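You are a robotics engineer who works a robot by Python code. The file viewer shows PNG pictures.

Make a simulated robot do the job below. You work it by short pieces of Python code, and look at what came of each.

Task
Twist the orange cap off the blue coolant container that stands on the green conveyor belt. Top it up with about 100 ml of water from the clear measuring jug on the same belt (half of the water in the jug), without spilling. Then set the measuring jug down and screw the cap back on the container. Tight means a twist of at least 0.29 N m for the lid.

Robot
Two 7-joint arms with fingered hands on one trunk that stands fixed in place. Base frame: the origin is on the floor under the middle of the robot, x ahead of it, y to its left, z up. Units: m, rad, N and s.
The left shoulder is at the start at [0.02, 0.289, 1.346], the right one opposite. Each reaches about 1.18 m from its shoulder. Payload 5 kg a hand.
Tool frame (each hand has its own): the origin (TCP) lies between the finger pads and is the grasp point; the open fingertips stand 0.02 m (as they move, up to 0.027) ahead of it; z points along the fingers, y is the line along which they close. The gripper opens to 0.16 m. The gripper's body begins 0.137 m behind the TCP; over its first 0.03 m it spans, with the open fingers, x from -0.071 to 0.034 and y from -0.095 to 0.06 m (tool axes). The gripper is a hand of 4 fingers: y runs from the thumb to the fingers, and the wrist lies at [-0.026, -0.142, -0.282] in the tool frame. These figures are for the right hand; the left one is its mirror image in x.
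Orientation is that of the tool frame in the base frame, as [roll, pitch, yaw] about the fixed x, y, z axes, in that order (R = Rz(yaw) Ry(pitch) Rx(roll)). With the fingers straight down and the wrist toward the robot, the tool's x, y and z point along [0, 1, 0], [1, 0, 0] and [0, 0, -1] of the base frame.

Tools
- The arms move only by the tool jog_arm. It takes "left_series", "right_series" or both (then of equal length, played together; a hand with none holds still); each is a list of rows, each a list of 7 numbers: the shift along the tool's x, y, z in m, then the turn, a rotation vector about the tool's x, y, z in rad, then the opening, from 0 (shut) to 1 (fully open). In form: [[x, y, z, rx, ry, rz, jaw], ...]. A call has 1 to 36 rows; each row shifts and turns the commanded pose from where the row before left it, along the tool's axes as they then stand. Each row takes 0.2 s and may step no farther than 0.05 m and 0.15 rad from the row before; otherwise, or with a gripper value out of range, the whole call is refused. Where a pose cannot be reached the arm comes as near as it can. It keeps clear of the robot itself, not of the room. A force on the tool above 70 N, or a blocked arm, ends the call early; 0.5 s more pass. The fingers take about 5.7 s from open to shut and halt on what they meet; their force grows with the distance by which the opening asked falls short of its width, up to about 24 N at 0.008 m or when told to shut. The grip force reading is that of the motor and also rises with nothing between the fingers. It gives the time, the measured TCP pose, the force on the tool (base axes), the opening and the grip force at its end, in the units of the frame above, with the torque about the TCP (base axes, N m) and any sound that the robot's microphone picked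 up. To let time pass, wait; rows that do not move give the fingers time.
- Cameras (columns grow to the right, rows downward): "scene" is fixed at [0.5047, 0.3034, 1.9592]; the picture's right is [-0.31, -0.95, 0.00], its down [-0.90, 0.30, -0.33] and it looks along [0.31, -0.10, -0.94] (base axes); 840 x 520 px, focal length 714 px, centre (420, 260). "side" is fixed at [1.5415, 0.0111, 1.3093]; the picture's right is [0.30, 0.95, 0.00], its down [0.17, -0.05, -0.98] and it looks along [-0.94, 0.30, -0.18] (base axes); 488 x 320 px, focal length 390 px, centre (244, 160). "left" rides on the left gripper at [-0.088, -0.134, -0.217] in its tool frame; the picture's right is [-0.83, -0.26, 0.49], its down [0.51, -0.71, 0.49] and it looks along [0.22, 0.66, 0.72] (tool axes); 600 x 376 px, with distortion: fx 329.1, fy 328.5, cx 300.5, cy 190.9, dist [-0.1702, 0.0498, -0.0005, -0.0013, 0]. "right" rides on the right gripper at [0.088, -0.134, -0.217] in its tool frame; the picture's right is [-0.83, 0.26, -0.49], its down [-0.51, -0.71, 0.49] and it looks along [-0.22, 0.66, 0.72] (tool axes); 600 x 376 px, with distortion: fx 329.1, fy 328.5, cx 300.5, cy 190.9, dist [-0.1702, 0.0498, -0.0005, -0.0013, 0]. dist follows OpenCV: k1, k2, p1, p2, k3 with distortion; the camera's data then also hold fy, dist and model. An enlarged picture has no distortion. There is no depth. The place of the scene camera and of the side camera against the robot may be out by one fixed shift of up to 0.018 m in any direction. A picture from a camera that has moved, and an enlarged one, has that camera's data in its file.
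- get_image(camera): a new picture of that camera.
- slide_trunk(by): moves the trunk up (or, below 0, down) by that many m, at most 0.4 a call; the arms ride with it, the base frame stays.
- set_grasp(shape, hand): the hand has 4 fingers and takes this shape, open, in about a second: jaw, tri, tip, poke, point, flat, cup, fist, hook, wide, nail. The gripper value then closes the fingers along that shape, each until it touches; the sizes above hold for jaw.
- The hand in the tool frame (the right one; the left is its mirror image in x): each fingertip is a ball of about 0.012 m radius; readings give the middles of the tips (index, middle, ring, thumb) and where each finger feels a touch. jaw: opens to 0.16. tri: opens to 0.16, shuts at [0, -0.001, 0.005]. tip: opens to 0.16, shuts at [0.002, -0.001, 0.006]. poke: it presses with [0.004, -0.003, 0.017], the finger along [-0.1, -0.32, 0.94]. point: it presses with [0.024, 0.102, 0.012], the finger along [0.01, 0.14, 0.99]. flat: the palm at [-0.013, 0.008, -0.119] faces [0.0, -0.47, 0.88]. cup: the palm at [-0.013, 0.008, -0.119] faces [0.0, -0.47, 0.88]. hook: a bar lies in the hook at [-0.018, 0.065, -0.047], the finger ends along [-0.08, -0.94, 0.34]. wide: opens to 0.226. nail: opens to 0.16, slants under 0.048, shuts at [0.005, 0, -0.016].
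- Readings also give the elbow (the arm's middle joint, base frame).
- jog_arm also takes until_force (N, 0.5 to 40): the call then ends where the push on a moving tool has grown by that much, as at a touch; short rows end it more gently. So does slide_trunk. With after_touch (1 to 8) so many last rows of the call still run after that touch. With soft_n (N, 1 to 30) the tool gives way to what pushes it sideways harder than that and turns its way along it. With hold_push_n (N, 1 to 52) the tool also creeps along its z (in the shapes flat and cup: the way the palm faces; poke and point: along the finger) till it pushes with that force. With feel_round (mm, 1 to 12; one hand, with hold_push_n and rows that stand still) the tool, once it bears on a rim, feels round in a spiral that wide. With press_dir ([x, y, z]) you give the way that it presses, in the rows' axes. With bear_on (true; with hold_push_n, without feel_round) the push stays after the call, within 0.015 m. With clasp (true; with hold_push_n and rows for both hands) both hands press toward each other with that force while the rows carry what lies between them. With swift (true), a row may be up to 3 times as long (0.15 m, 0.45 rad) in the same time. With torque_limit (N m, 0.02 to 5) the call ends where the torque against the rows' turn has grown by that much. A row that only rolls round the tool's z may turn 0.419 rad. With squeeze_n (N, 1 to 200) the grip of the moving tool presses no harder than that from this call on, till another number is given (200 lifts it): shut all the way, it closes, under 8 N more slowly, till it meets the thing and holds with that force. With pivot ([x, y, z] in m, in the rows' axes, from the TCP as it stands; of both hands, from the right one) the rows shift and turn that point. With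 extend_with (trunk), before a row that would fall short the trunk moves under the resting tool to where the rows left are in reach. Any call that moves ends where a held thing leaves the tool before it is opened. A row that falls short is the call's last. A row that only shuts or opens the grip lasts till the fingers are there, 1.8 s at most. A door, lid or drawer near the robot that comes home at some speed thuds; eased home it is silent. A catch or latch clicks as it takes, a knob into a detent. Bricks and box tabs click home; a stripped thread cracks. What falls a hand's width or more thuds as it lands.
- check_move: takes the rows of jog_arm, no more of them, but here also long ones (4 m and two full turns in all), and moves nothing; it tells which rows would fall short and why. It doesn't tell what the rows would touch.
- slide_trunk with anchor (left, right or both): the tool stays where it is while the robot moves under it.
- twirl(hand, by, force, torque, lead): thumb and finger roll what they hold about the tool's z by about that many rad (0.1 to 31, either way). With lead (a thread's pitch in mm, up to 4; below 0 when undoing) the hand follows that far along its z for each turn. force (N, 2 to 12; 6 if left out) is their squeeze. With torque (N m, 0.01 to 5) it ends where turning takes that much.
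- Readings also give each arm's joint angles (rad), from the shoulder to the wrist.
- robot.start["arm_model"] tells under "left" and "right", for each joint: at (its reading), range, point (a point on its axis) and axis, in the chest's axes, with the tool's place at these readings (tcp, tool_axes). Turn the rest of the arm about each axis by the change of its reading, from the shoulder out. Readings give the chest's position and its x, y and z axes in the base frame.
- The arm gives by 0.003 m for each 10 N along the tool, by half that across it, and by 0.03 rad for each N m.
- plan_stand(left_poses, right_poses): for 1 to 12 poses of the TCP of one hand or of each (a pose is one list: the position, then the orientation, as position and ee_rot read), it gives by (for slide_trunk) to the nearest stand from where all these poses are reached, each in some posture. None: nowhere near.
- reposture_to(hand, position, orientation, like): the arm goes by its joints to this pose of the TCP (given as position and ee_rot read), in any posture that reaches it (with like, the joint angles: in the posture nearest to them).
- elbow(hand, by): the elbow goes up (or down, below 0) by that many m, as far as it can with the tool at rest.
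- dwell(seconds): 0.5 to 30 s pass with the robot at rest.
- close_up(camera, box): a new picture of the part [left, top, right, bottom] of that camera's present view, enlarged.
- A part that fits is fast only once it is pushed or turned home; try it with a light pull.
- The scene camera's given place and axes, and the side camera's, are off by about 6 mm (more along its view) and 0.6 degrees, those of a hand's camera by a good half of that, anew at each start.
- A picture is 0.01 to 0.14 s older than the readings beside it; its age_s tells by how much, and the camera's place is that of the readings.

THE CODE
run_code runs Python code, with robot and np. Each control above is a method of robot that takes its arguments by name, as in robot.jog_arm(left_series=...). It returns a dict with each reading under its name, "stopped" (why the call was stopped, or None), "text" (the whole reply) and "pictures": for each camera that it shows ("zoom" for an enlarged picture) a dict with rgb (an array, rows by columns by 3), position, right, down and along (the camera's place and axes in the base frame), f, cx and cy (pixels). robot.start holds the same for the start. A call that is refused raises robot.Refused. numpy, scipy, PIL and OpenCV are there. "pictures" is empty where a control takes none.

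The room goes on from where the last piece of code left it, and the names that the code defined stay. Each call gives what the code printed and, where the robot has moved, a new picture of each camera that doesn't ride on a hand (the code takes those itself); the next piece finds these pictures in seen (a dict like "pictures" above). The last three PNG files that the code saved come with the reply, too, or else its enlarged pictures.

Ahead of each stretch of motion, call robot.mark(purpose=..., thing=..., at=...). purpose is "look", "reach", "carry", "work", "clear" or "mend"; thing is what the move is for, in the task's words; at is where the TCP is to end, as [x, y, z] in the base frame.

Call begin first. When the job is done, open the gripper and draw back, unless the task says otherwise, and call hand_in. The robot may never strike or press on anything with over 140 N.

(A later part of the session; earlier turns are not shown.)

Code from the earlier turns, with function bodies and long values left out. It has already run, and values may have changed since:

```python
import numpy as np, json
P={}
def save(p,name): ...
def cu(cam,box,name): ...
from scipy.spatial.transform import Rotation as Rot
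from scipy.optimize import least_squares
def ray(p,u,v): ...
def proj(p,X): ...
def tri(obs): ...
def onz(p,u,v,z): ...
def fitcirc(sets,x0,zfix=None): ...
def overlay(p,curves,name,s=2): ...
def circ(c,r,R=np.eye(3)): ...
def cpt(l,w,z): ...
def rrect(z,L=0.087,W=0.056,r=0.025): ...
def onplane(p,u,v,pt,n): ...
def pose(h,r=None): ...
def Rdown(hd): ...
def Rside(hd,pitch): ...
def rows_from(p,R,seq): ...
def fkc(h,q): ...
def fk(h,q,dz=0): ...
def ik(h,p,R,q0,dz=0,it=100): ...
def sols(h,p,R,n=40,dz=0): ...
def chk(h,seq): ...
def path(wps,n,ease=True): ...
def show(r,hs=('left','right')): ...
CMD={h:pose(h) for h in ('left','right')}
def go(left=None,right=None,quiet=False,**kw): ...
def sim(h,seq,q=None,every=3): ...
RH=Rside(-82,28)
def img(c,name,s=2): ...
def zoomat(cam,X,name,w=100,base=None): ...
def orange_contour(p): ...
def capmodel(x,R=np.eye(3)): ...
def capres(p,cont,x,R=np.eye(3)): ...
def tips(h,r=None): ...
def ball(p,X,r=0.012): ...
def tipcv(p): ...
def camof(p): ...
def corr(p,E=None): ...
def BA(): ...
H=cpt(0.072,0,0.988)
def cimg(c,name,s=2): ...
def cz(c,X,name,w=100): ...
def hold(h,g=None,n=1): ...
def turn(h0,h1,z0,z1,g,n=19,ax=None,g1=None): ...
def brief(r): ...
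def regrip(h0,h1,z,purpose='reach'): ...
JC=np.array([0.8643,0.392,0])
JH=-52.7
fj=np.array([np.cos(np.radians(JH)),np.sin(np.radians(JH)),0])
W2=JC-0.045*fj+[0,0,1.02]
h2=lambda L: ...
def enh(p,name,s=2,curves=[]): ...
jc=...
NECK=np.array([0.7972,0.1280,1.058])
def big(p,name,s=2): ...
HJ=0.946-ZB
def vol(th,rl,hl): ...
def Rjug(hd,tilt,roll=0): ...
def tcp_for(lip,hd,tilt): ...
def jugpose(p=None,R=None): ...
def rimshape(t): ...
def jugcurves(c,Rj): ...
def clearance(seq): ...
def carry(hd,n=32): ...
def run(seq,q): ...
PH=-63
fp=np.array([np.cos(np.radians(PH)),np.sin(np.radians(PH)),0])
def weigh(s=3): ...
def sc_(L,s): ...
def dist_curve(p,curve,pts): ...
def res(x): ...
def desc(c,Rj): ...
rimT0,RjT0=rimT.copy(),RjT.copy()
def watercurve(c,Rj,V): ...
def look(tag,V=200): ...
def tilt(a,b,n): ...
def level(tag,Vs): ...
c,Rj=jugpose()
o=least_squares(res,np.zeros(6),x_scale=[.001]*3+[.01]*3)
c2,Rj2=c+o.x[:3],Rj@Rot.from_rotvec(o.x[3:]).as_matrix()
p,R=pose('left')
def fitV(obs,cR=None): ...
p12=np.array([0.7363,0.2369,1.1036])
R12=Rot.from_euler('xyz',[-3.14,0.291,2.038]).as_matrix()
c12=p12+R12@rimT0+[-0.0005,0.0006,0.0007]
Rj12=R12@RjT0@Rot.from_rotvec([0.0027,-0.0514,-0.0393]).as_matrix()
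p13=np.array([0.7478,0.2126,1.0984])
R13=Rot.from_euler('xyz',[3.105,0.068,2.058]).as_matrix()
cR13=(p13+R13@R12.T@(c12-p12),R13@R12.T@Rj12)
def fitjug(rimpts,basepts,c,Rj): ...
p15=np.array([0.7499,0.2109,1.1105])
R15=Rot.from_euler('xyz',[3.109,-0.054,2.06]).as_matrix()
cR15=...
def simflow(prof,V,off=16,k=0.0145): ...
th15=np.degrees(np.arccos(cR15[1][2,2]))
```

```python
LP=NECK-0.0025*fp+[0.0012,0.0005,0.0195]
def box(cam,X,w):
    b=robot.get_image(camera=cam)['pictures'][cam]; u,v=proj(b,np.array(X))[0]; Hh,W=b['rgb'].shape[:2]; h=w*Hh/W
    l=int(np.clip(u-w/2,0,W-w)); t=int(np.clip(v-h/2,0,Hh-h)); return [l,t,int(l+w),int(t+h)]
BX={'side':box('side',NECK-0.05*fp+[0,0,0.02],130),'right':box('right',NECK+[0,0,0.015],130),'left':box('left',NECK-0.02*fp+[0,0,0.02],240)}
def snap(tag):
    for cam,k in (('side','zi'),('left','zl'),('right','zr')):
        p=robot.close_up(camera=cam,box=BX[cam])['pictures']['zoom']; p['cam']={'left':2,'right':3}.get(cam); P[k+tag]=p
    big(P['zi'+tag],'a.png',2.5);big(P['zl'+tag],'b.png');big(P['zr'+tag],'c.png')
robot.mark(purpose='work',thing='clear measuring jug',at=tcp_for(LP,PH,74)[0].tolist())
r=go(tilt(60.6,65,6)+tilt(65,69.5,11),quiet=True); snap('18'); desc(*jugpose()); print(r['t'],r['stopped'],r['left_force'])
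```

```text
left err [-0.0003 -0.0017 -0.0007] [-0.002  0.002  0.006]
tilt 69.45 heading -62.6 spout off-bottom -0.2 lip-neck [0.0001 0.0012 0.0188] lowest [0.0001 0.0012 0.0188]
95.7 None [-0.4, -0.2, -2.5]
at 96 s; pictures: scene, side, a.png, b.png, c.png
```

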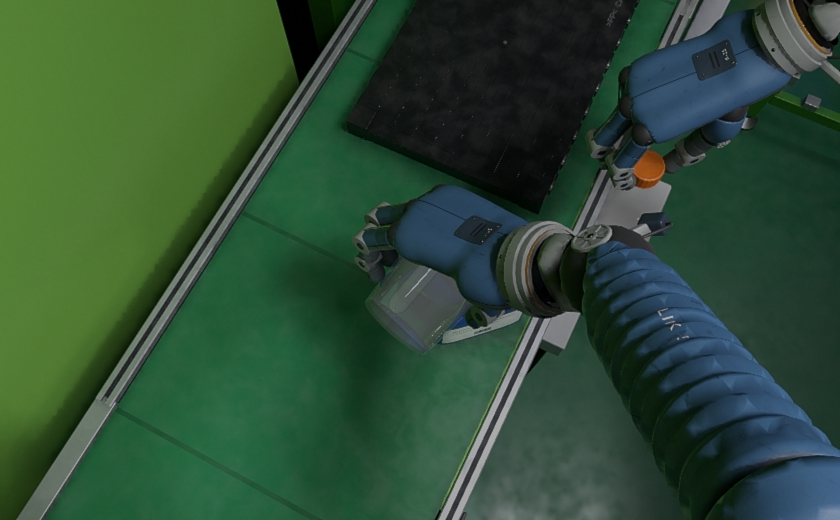

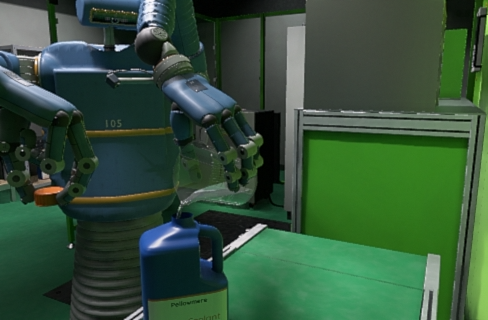

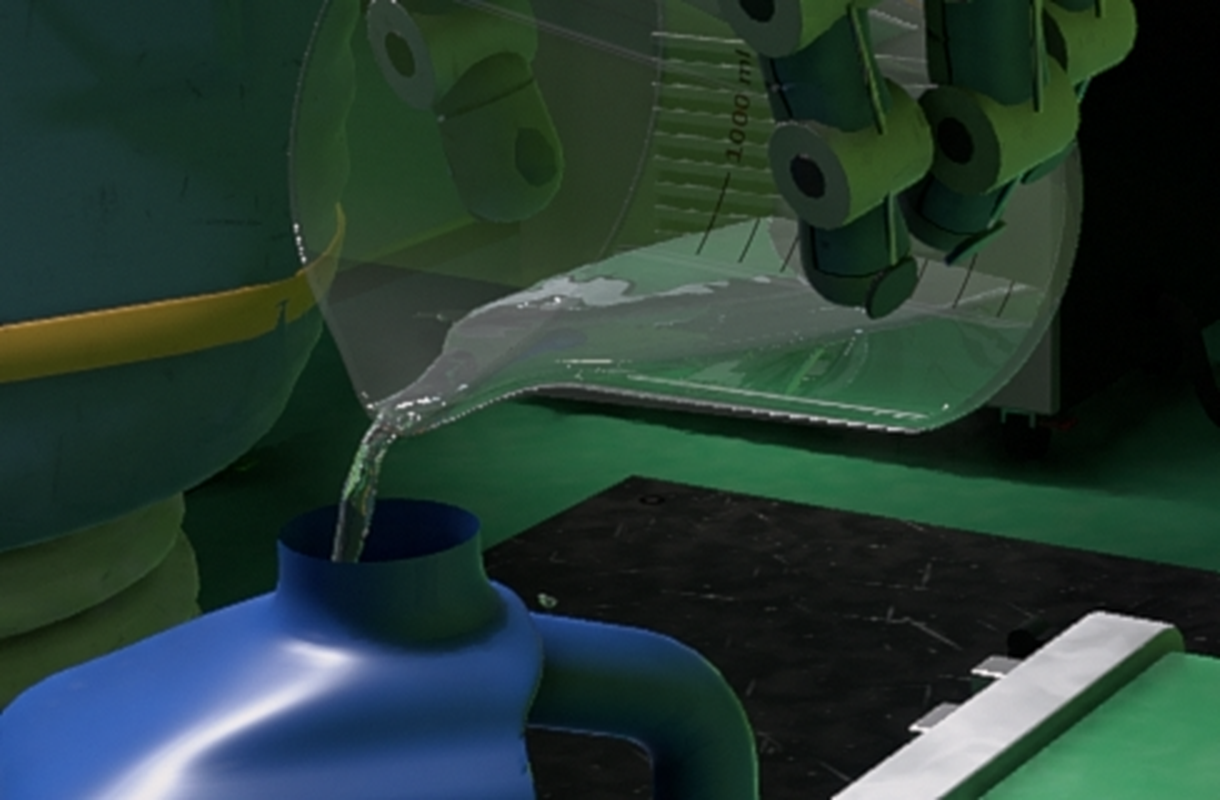

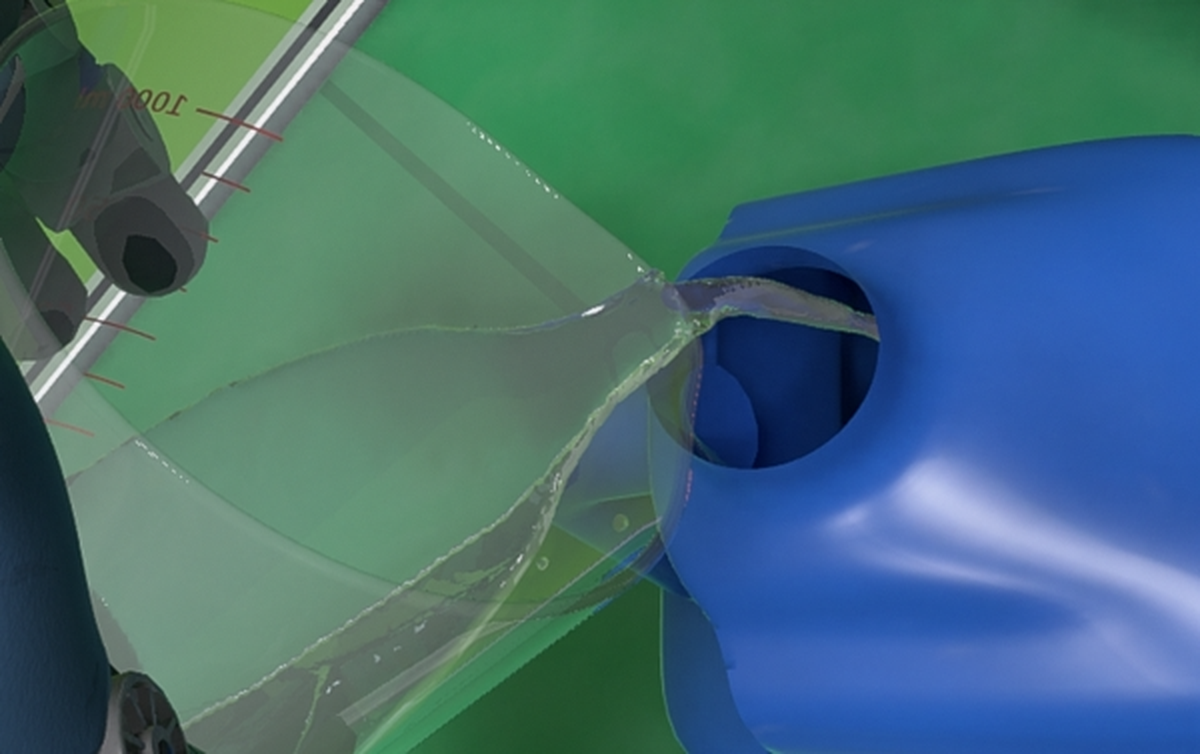

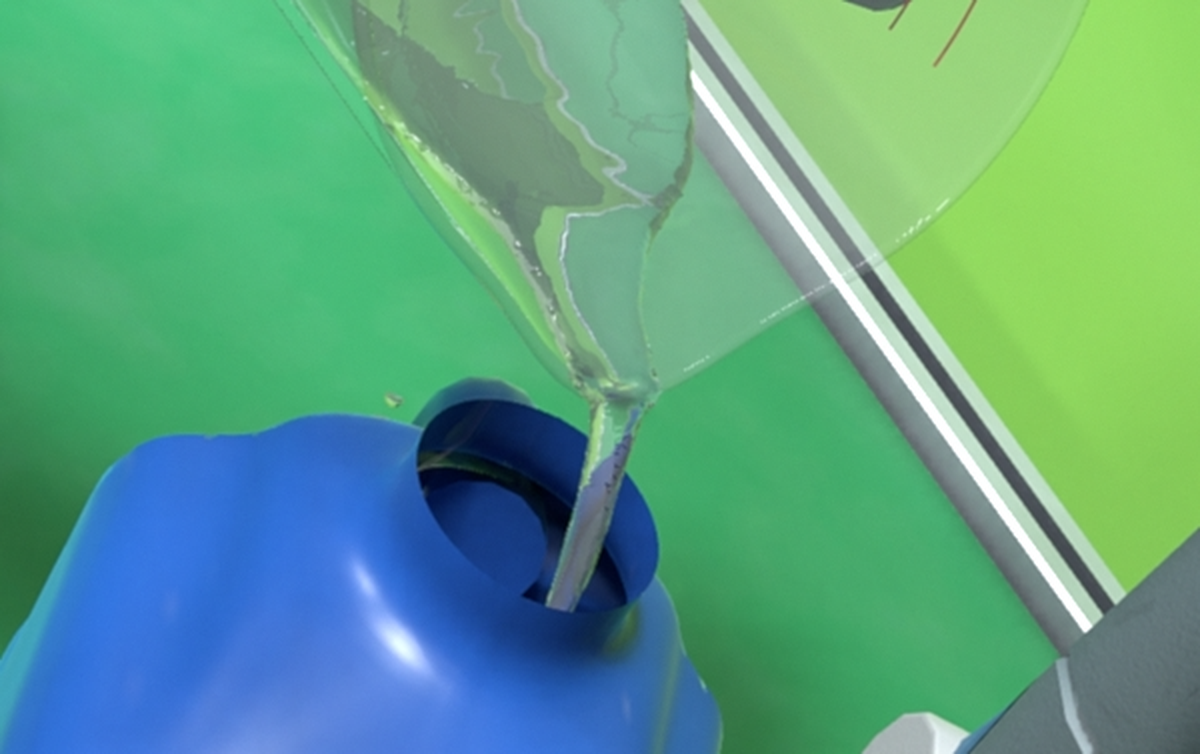

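```python
import time
r=go(tilt(69.5,73.8,11),quiet=True); snap('19'); desc(*jugpose()); print(r['t'],r['stopped'],r['left_force'])
time.sleep(2.3)
c,Rj=jugpose(); rim=jugcurves(c,Rj)[0][0][::6]; dots=[(rim[i:i+1],'red') for i in range(40)]
wc=watercurve(c,Rj,100)[::6]; dots+=[(wc[i:i+1],'cyan') for i in range(len(wc))]
big(P['zi19'],'a.png',2)
enh(cz('side',c-0.06*Rj[:,2],'zi20',140),'b.png',2.5,dots)
enh(cz('left',c-0.02*Rj[:,2],'zl20',300),'c.png',2,dots)
```

```text
left err [ 0.0003 -0.0018 -0.0025] [-0.004  0.002  0.001]
tilt 73.63 heading -62.9 spout off-bottom -0.2 lip-neck [0.0003 0.0007 0.0172] lowest [0.0003 0.0007 0.0172]
100.7 None [-0.2, -0.6, -2.6]
at 104 s; pictures: scene, side, a.png, b.png, c.png
```

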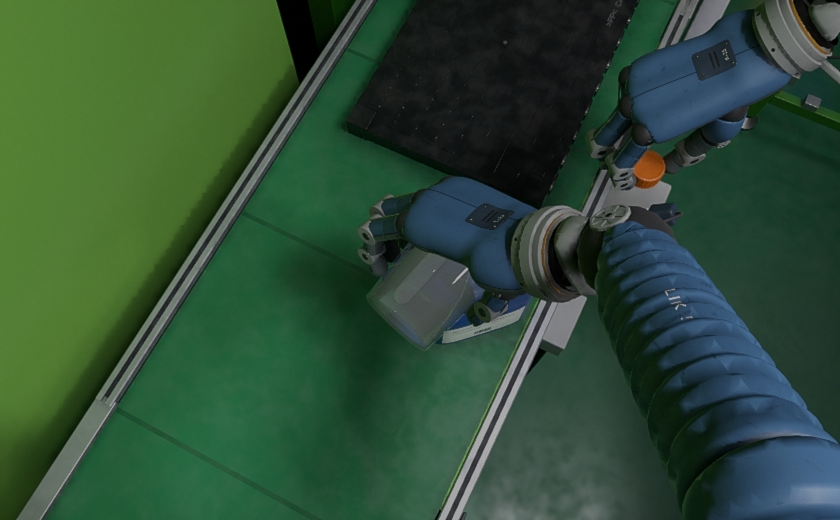

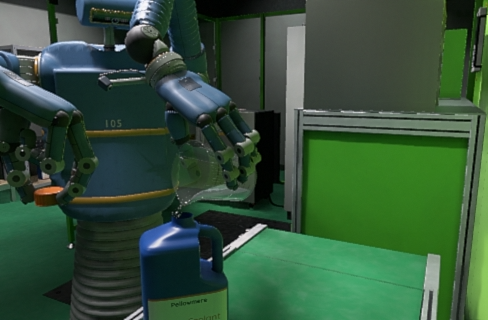

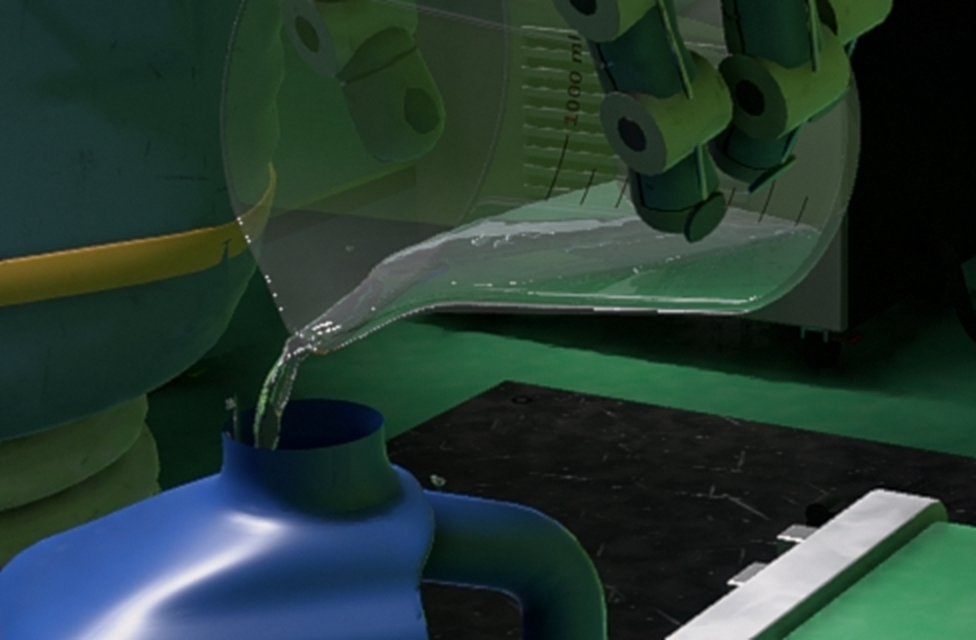

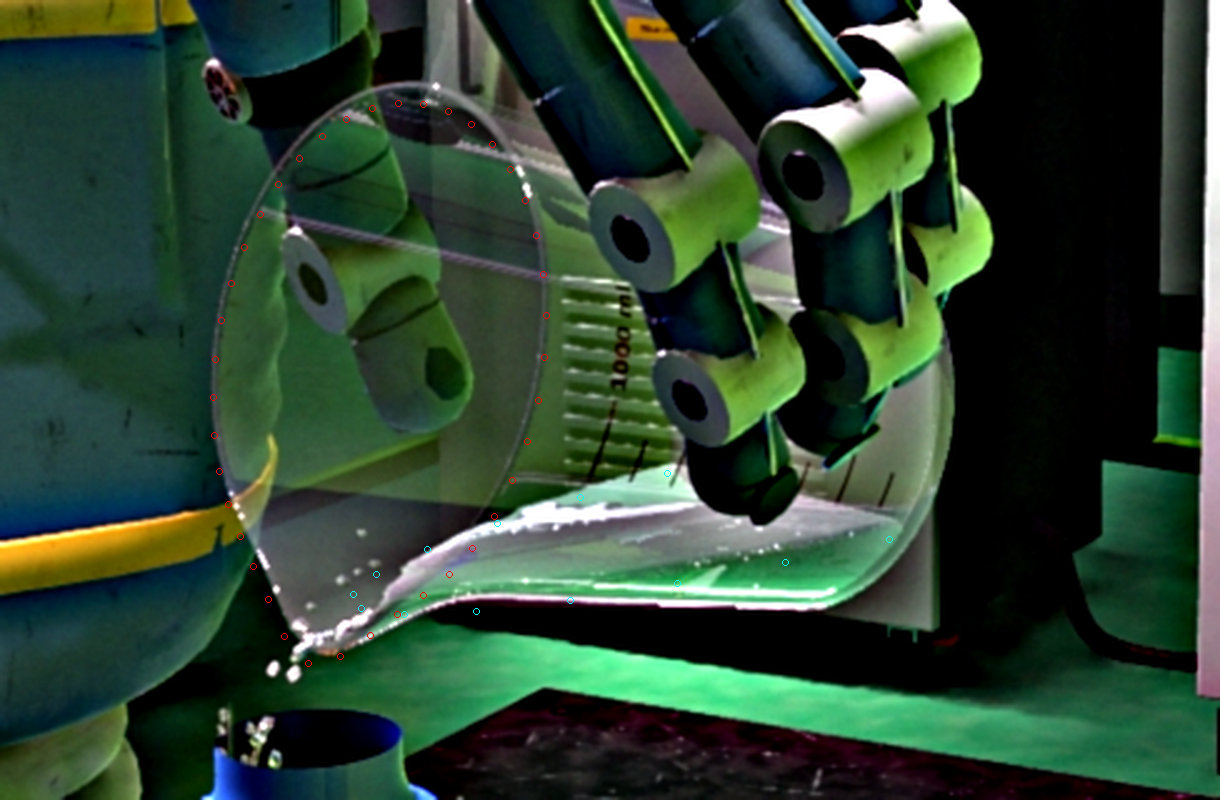

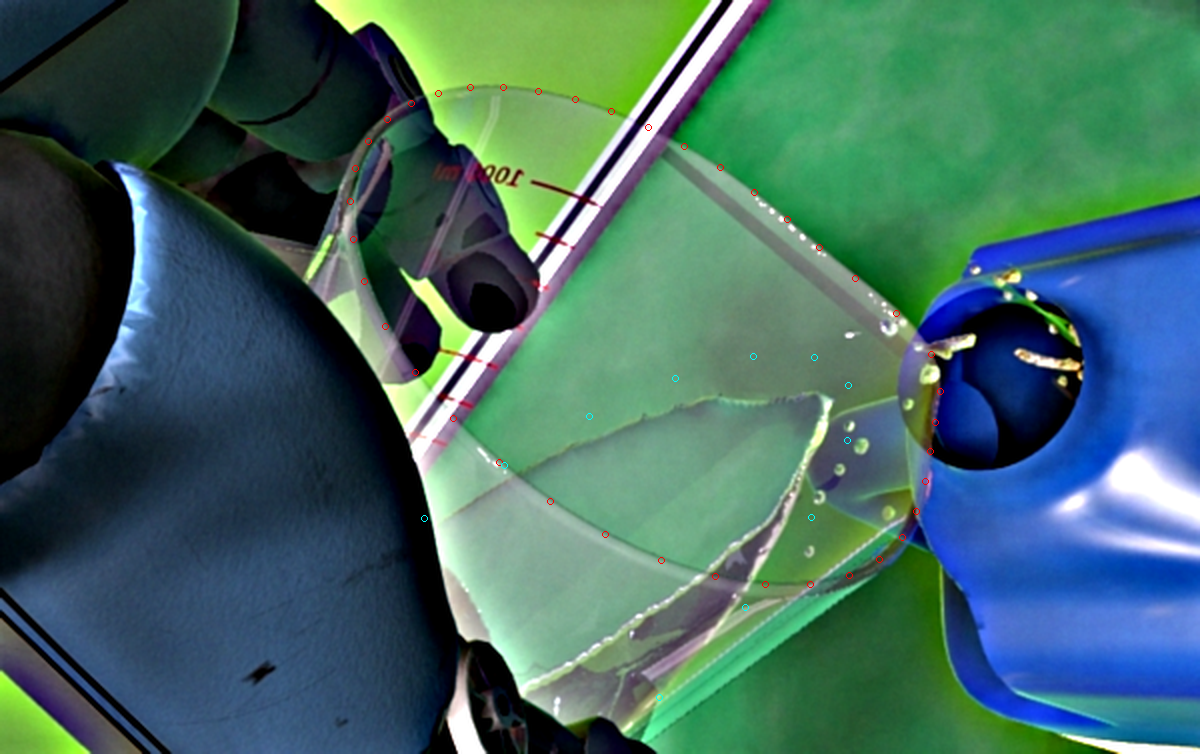

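```python
Ls=path([(*CMD['left'],0),(*tcp_for(LP+[0,0,0.003],PH,64),0),(*tcp_for(LP+[0,0,0.018],PH,50),0)],14)
robot.mark(purpose='work',thing='clear measuring jug',at=Ls[-1][0].tolist())
r=go(Ls,quiet=True); print(clearance(Ls),r['t'],r['stopped'],r['left_force'])
w=weigh(5); print('poured by weight',(3.49-w)/9.81*1000)
c,Rj=jugpose(); desc(c,Rj); rim=jugcurves(c,Rj)[0][0][::6]; dots=[(rim[i:i+1],'red') for i in range(40)]
wc=watercurve(c,Rj,100)[::6]; dots+=[(wc[i:i+1],'cyan') for i in range(len(wc))]
enh(cz('side',c-0.06*Rj[:,2],'zi21',140),'a.png',2.5,dots)
enh(cz('left',c-0.03*Rj[:,2],'zl21',320),'b.png',2,dots)
enh(cz('right',c-[0,0,0.04],'zr21',260),'c.png',2,dots)
```

```text
left err [-0.0001 -0.0029 -0.001 ] [0.001 0.003 0.002]
[0.025 0.025 0.025 0.024 0.024 0.025 0.025 0.025 0.026 0.027 0.028 0.029 0.03  0.03 ] 108.3 None [0.0, 0.5, -3.3]
mean force [0.05, 0.08, -2.47] torque [-0.04, -0.02, -0.01] [0.7507, 0.21, 1.1043] [3.104, 0.129, 2.075] []
poured by weight 103.97553516819572
tilt 50.13 heading -62.8 spout off-bottom -0.2 lip-neck [-0.0001 -0.0002  0.0361] lowest [-0.0001 -0.0002  0.0361]
at 113 s; pictures: scene, side, a.png, b.png, c.png
```

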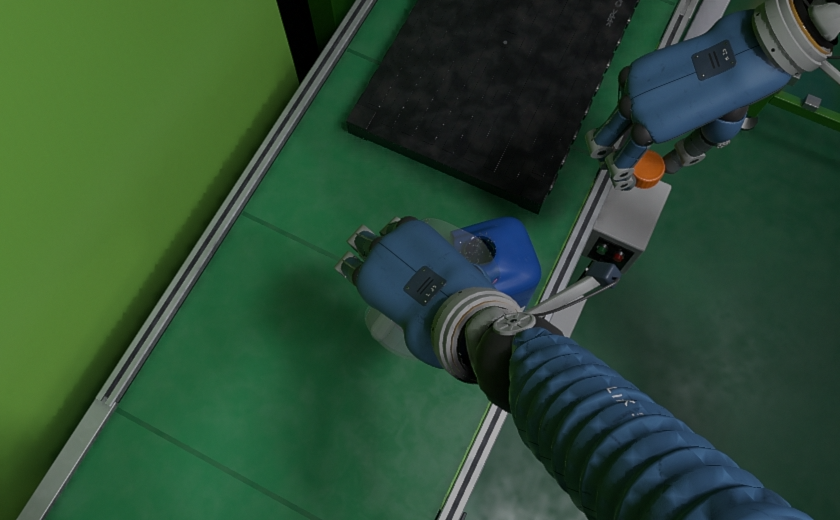

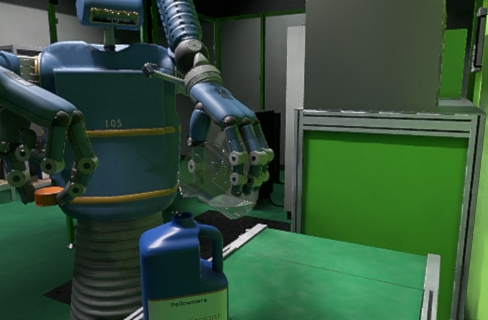

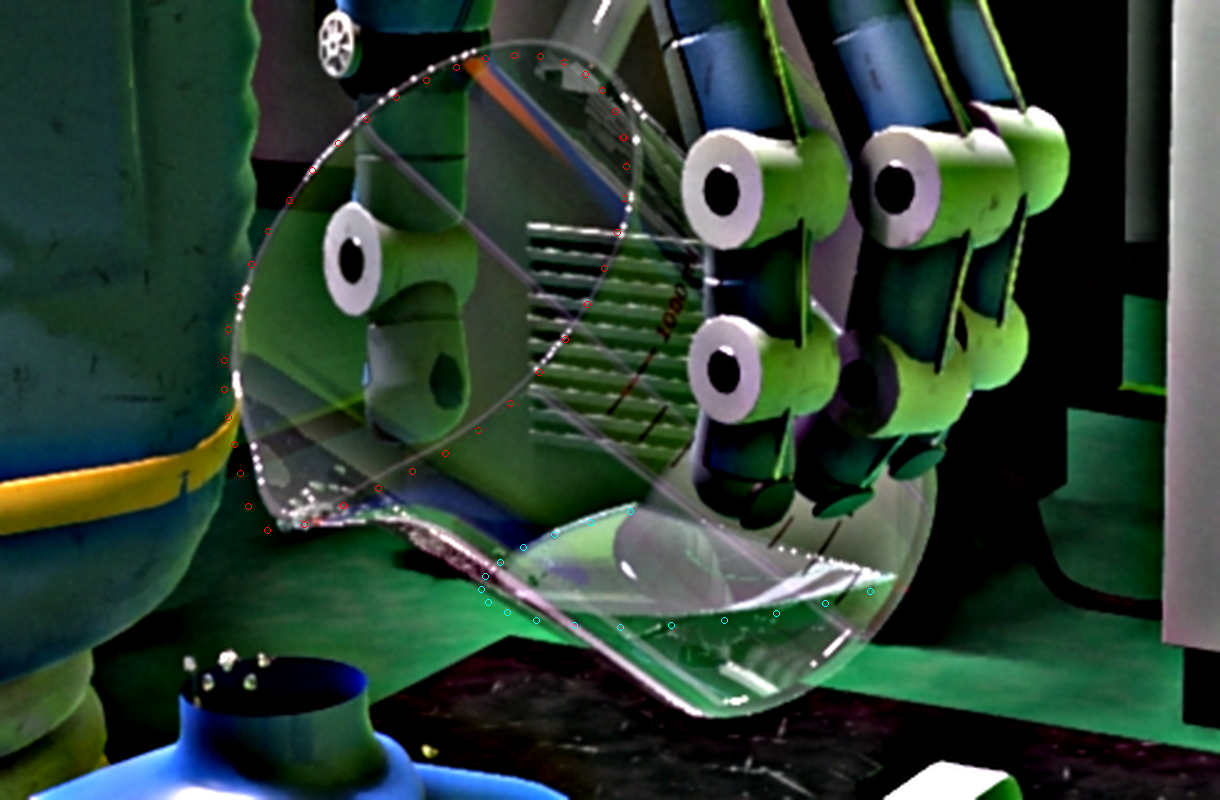

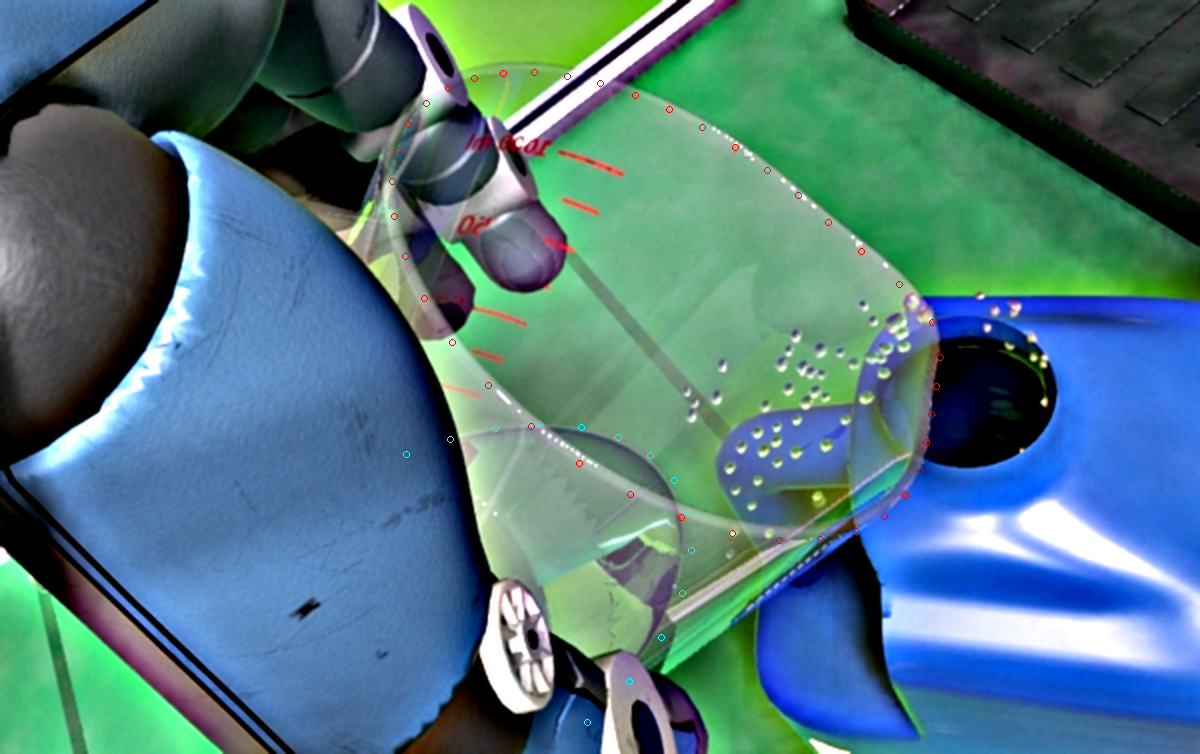

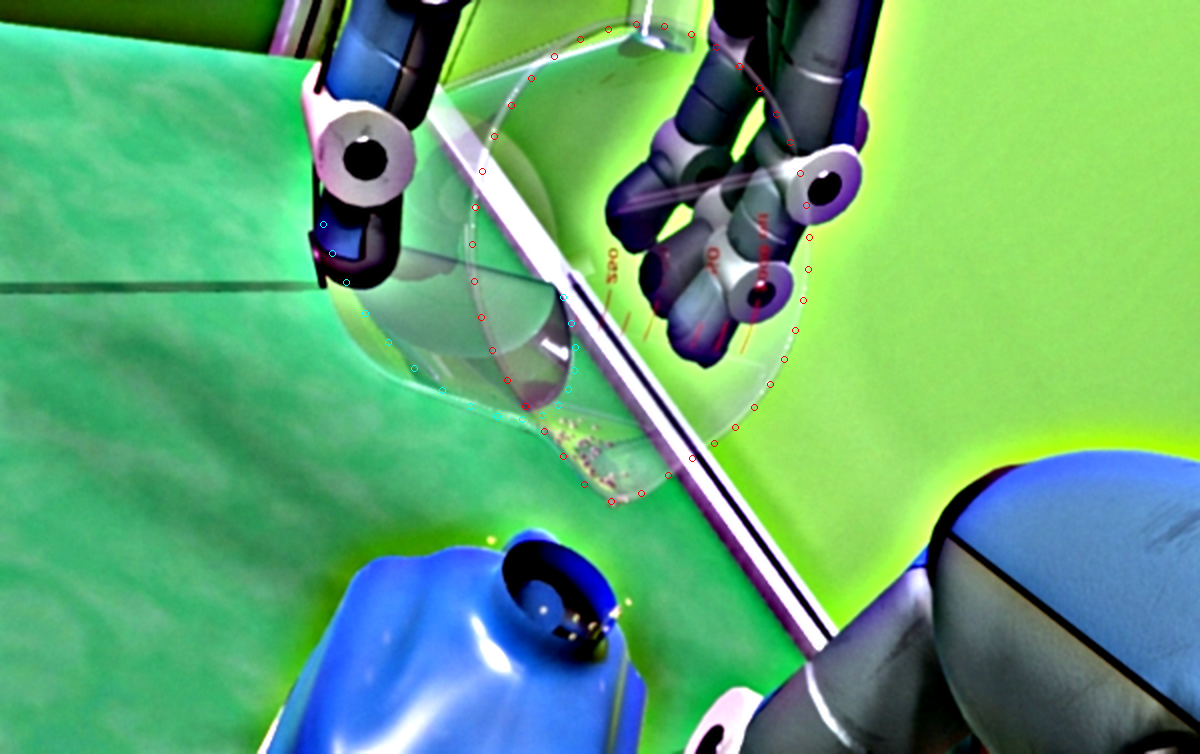

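```python
c2,Rj2=fitjug({'zi21':sc_([(237,380),(241,302),(315,165),(380,102),(440,64),(500,45),(560,44),(610,72),(637,145),(626,222),(570,332),(535,372),(440,440),(360,487),(290,524),(257,460)],2.5),
'zl21':sc_([(520,62),(600,74),(660,98),(740,148),(810,203),(885,265),(925,305),(938,350),(932,430),(910,488),(850,526),(780,537),(690,522),(620,491),(540,440),(460,355),(395,255),(384,190)],2)},{'zi21':sc_([(700,716),(750,712),(810,688),(870,635),(915,570),(935,500)],2.5)},*jugpose())
fitV({'zl21':sc_([(470,436),(540,424),(600,434),(650,463),(680,515),(676,585)],2),'zi21':sc_([(505,570),(540,542),(590,517),(635,502)],2.5),'zi21_':sc_([(570,613),(660,616),(750,609),(850,590)],2.5)},(c2,Rj2))
p,R=pose('left'); rimT=R.T@(c2-p); RjT=R.T@Rj2
DN=tcp_for(JC+fj*0.0705+[0,0,0.946],JH,0); print(DN[0],Rot.from_matrix(DN[1]).as_euler('xyz'))
Ls=path([(*CMD['left'],0),(*tcp_for(NECK+[0.0,0.04,0.047],-62,40),0),(*tcp_for([0.84,0.25,1.09],-57,16),0),(DN[0]+[-0.002,-0.006,0.07],DN[1],0),(DN[0]+[0,0,0.012],DN[1],0)],32)
print(clearance(Ls)); sim('left',Ls,every=5)
t=robot.check_move(left_series=rows_from(*CMD['left'],Ls))['text'].split('\n')[0]; print(t); assert t.startswith('every')
robot.mark(purpose='carry',thing='clear measuring jug',at=DN[0].tolist())
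r=go(Ls)
c,Rj=jugpose(); cvs=jugcurves(c,Rj)+[(watercurve(c,Rj,100),'cyan')]
enh(cz('scene',JC+[0,0,.9],'zs22',240),'a.png',1.4,cvs);enh(cz('side',JC+[0,0,.92],'zi22',150),'b.png',2,cvs);enh(cz('right',JC+[0,0,.9],'zr22',170),'c.png',2,cvs)
```

```text
[ 0.0003  0.0012  0.0028  0.0073 -0.0051  0.0294] 0.0008915647651279296
tilt 49.84 heading -63.4 spout off-bottom 1.9 lip-neck [0.0021 0.0018 0.0392] lowest [0.0021 0.0018 0.0392]
zl21 90.0 0.001
zi21 92.0 0.0013
zi21_ 102.0 0.0003
[0.8628 0.3852 0.8791] [-3.1237  0.9978  2.2609]
[0.032 0.033 0.034 0.035 0.037 0.039 0.041 0.043 0.045 0.047 0.048 0.049 0.05  0.052 0.055 0.059 0.064 0.07  0.079 0.088 0.098 0.107 0.115 0.121 0.124 0.125
 0.125 0.126 0.126 0.126 0.125 0.125]
0 [ 2.54 -0.25  0.01  1.88 -1.29 -0.15  2.02] 0.0 [0.3  0.18 1.68]
5 [ 2.5  -0.4  -0.22  1.93 -1.14  0.21  2.01] 0.0 [0.3  0.12 1.65]
10 [ 2.37 -0.37 -0.4   1.98 -0.82  0.56  1.81] 0.0 [0.35 0.14 1.62]
15 [ 2.2  -0.22 -0.45  1.93 -0.66  0.8   1.74] 0.0 [0.4  0.21 1.57]
20 [ 2.01 -0.06 -0.45  1.74 -0.59  0.93  1.74] 0.0 [0.45 0.28 1.5 ]
25 [ 1.83  0.05 -0.4   1.57 -0.53  1.01  1.73] 0.0 [0.47 0.33 1.42]
30 [ 1.75  0.06 -0.39  1.5  -0.5   1.02  1.72] 0.0 [0.47 0.33 1.39]
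31 [ 1.75  0.06 -0.39  1.49 -0.5   1.02  1.72] 0.0 [0.47 0.33 1.39]
every row is in reach
left err [-0.0013 -0.0021 -0.0013] [ 0.007 -0.     0.002]
t 120.9 stopped None
  left_position [0.8615, 0.3831, 0.8898]
  left_ee_rot [-3.132, 0.993, 2.256]
  left_force [1.4, -0.7, -2.1]
  left_wrist_torque [0.02, -0.01, -0.03]
  left_finger_gap 0.1034
  left_grip_force 24.0
  left_shape jaw
  left_fingertips [[-0.0103, 0.0669, 0.0071], [0.0197, 0.0668, 0.0043], [0.0479, 0.0624, -0.0002], [-0.0013, -0.0604, 0.0055]]
  left_touch [[-0.0097, 0.0584, 0.0032], [0.0167, 0.0586, 0.0062], [0.0456, 0.0521, 0.0019], [-0.0006, -0.0509, 0.0002]]
  left_joint angles [1.778, 0.148, -0.288, 1.499, -0.532, 0.977, 1.6]
  left_elbow [0.4566, 0.3658, 1.4057]
  left joints allow a turn about the tool's z of [1.396, -2.269]
  chest position [0.0118, 0.0027, 1.3446]
at 121 s; pictures: scene, side, a.png, b.png, c.png
```

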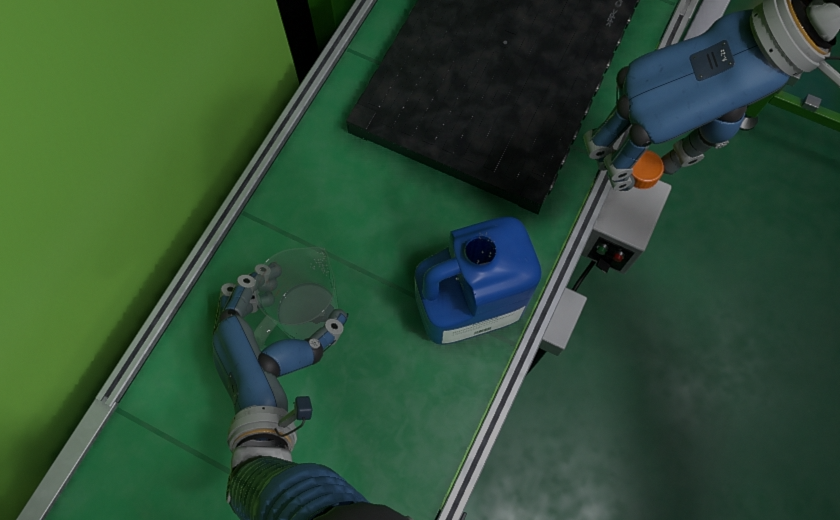

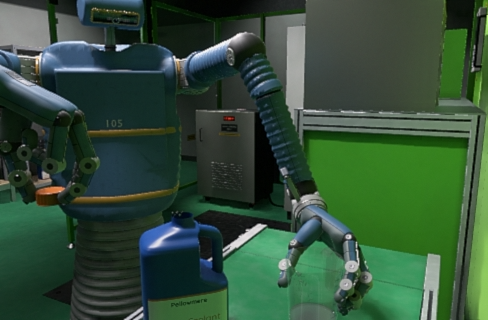

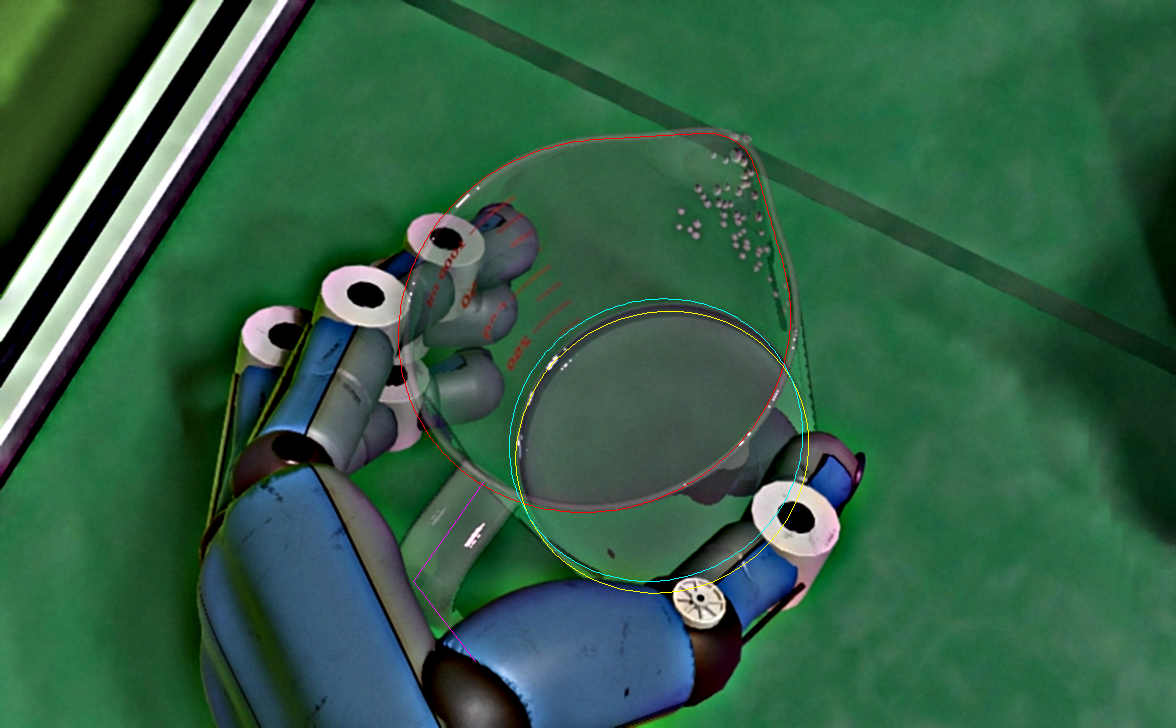

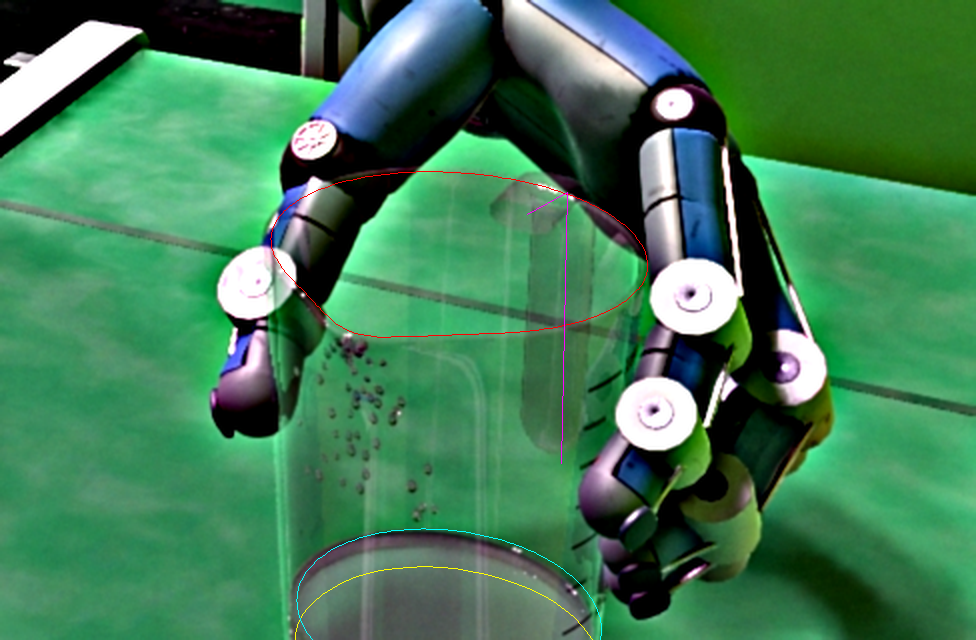

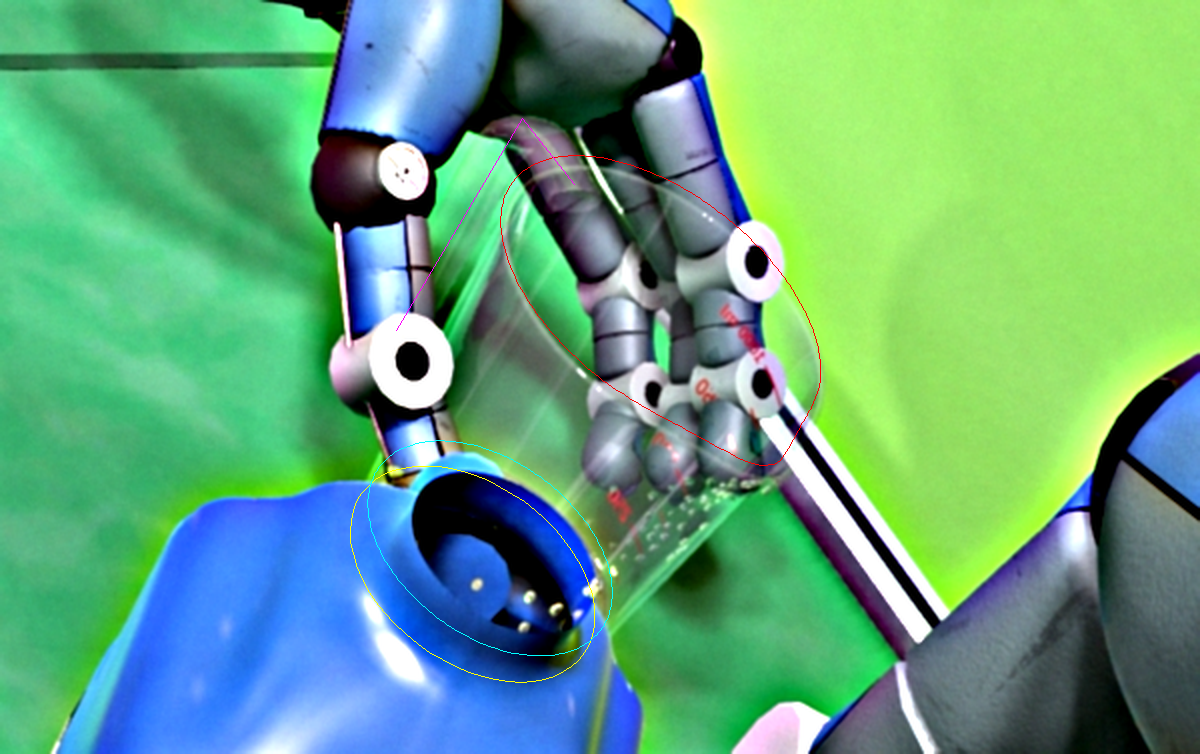

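```python
Ls=path([(*CMD['left'],0),(DN[0]-[0,0,0.004],DN[1],0)],8,ease=False)
r=go(Ls,until_force=2.5)
c,Rj=jugpose(); print(c)
```

```text
left err [-0.0011 -0.0016  0.0037] [ 0.004 -0.     0.002]
t 123.0 stopped stopped in row 8 (left hand): the force on the tool changed by as much as was asked; the commanded pose now lies on the row's line, as far along as the tool got
  left_position [0.8617, 0.3836, 0.8788]
  left_ee_rot [-3.128, 0.995, 2.259]
  left_force [0.1, -0.4, -0.6]
  left_wrist_torque [-0.01, -0.05, 0.04]
  left_finger_gap 0.1037
  left_grip_force 24.2
  left_shape jaw
  left_fingertips [[-0.0109, 0.0653, 0.0065], [0.0182, 0.0673, 0.0052], [0.0479, 0.0624, -0.0002], [-0.0021, -0.0612, 0.0046]]
  left_touch [[-0.0102, 0.0577, 0.0032], [0.0173, 0.0587, 0.007], [0.0453, 0.053, 0.0027], [-0.001, -0.0509, -0.0004]]
  left_joint angles [1.756, 0.154, -0.279, 1.48, -0.529, 0.981, 1.597]
  left_elbow [0.4583, 0.3673, 1.3923]
  left joints allow a turn about the tool's z of [1.396, -2.269]
  chest position [0.0118, 0.0028, 1.3445]
  stopped in row 8 (left hand) the force on the tool changed by as much as was asked; the commanded pose now lies on the row's line, as far along as the tool got
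[0.8632 0.3902 0.9457]
at 123 s; pictures: scene, side
```

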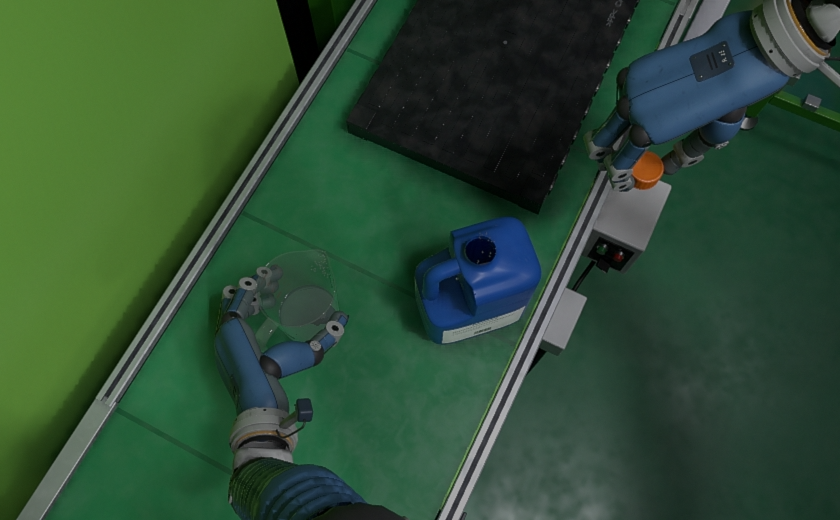

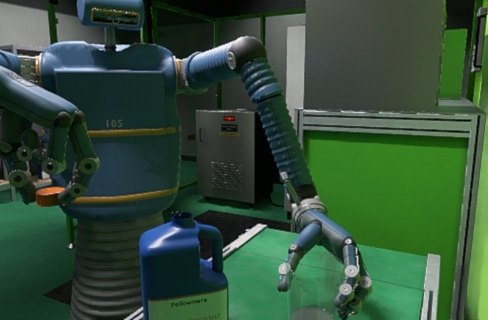

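```python
robot.mark(purpose='clear',thing='clear measuring jug',at=W2.tolist())
r=go(hold('left',1.0,3),quiet=True); print(r['left_finger_gap'],r['left_fingertips'],r.get('left_touch'),r['left_force'],r['stopped'])
assert r['left_finger_gap']>0.15
H2=H+[0.0005,-0.001,0]; Lpre=H2-0.08*RH[:,2]+[0.003,0,0.012]
p0,R0=CMD['left']
Ls=path([(p0,R0,1),(JC-0.028*fj+[-0.002,-0.002,0.935],Rside(-52,31),1),(W2,Rside(-54,30),1),(np.array([0.815,0.36,1.05]),Rside(-68,29),0.6),(Lpre,Rside(-80,28),0.4),(H2-0.04*RH[:,2],RH,0.35)],28)
UP=np.array([0.7975,0.1288,1.105])
Rs_=path([(*CMD['right'],0),(np.array([0.80,0.08,1.122]),Rdown(84),0),(UP,Rdown(85),0)],14); Rs_=hold('right',0,14)+Rs_
t=robot.check_move(left_series=rows_from(*CMD['left'],Ls),right_series=rows_from(*CMD['right'],Rs_))['text'].split('\n')[0]; print(t); assert t.startswith('every')
robot.mark(purpose='reach',thing='handle of the coolant container',at=H2.tolist())
r=go(Ls,Rs_)
big(cz('side',[0.795,0.128,1.08],'zi23',82),'a.png');big(cz('scene',[0.8,0.18,1.05],'zs23',220),'b.png',1.3)
enh(cz('side',JC+[0,0,.89],'zi23j',110),'c.png',2,jc)
```

```text
left err [ 0.0017 -0.0008  0.0011] [-0.001  0.002  0.002]
0.1571 [[-0.0114, 0.0904, 0.005], [0.0203, 0.0921, 0.0062], [0.0487, 0.0939, 0.0011], [-0.0001, -0.0929, 0.0033]] None [-0.2, -0.5, -0.5] None
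every row is in reach
left err [0.0007 0.0009 0.0029] [-0.01  -0.001  0.004]
right err [-0.0022 -0.0015  0.0028] [-0.001  0.002 -0.001]
t 131.3 stopped None
  left_position [0.7963, 0.2357, 1.0097]
  left_ee_rot [-3.14, 1.092, 1.716]
  left_force [-0.5, 0.3, 0.5]
  left_wrist_torque [0.01, -0.02, -0.01]
  left_finger_gap 0.0581
  left_grip_force 0.0
  left_shape jaw
  left_fingertips [[-0.0113, 0.0405, 0.006], [0.0192, 0.0402, 0.0055], [0.0482, 0.0418, 0.0007], [0.0001, -0.0421, 0.004]]
  left_joint angles [1.969, 0.124, -0.284, 1.588, -1.084, 1.175, 1.731]
  left_elbow [0.443, 0.3521, 1.4827]
  right_position [0.7953, 0.1273, 1.1078]
  right_ee_rot [-3.14, -0.002, 3.053]
  right_force [0.3, -0.4, 0.6]
  right_wrist_torque [-0.04, -0.01, 0.02]
  right_finger_gap 0.0364
  right_grip_force 24.4
  right_shape tri
  right_fingertips [[0.0153, 0.0291, 0.0054], [-0.0154, 0.0279, 0.0063], [-0.0452, -0.0066, -0.1031], [-0.0009, -0.0345, 0.0037]]
  right_touch [[0.0114, 0.0207, 0.0053], [-0.0111, 0.0213, 0.0053], None, [-0.0015, -0.0231, 0.004]]
  right_joint angles [1.676, 0.038, 1.48, 0.778, -0.97, -1.119, -0.853]
  right_elbow [0.4661, -0.2735, 1.3865]
  left joints allow a turn about the tool's z of [1.396, -0.873]
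  right joints allow a turn about the tool's z of [2.269, -0.175]
  chest position [0.0133, 0.0029, 1.3442]
at 131 s; pictures: scene, side, a.png, b.png, c.png
```

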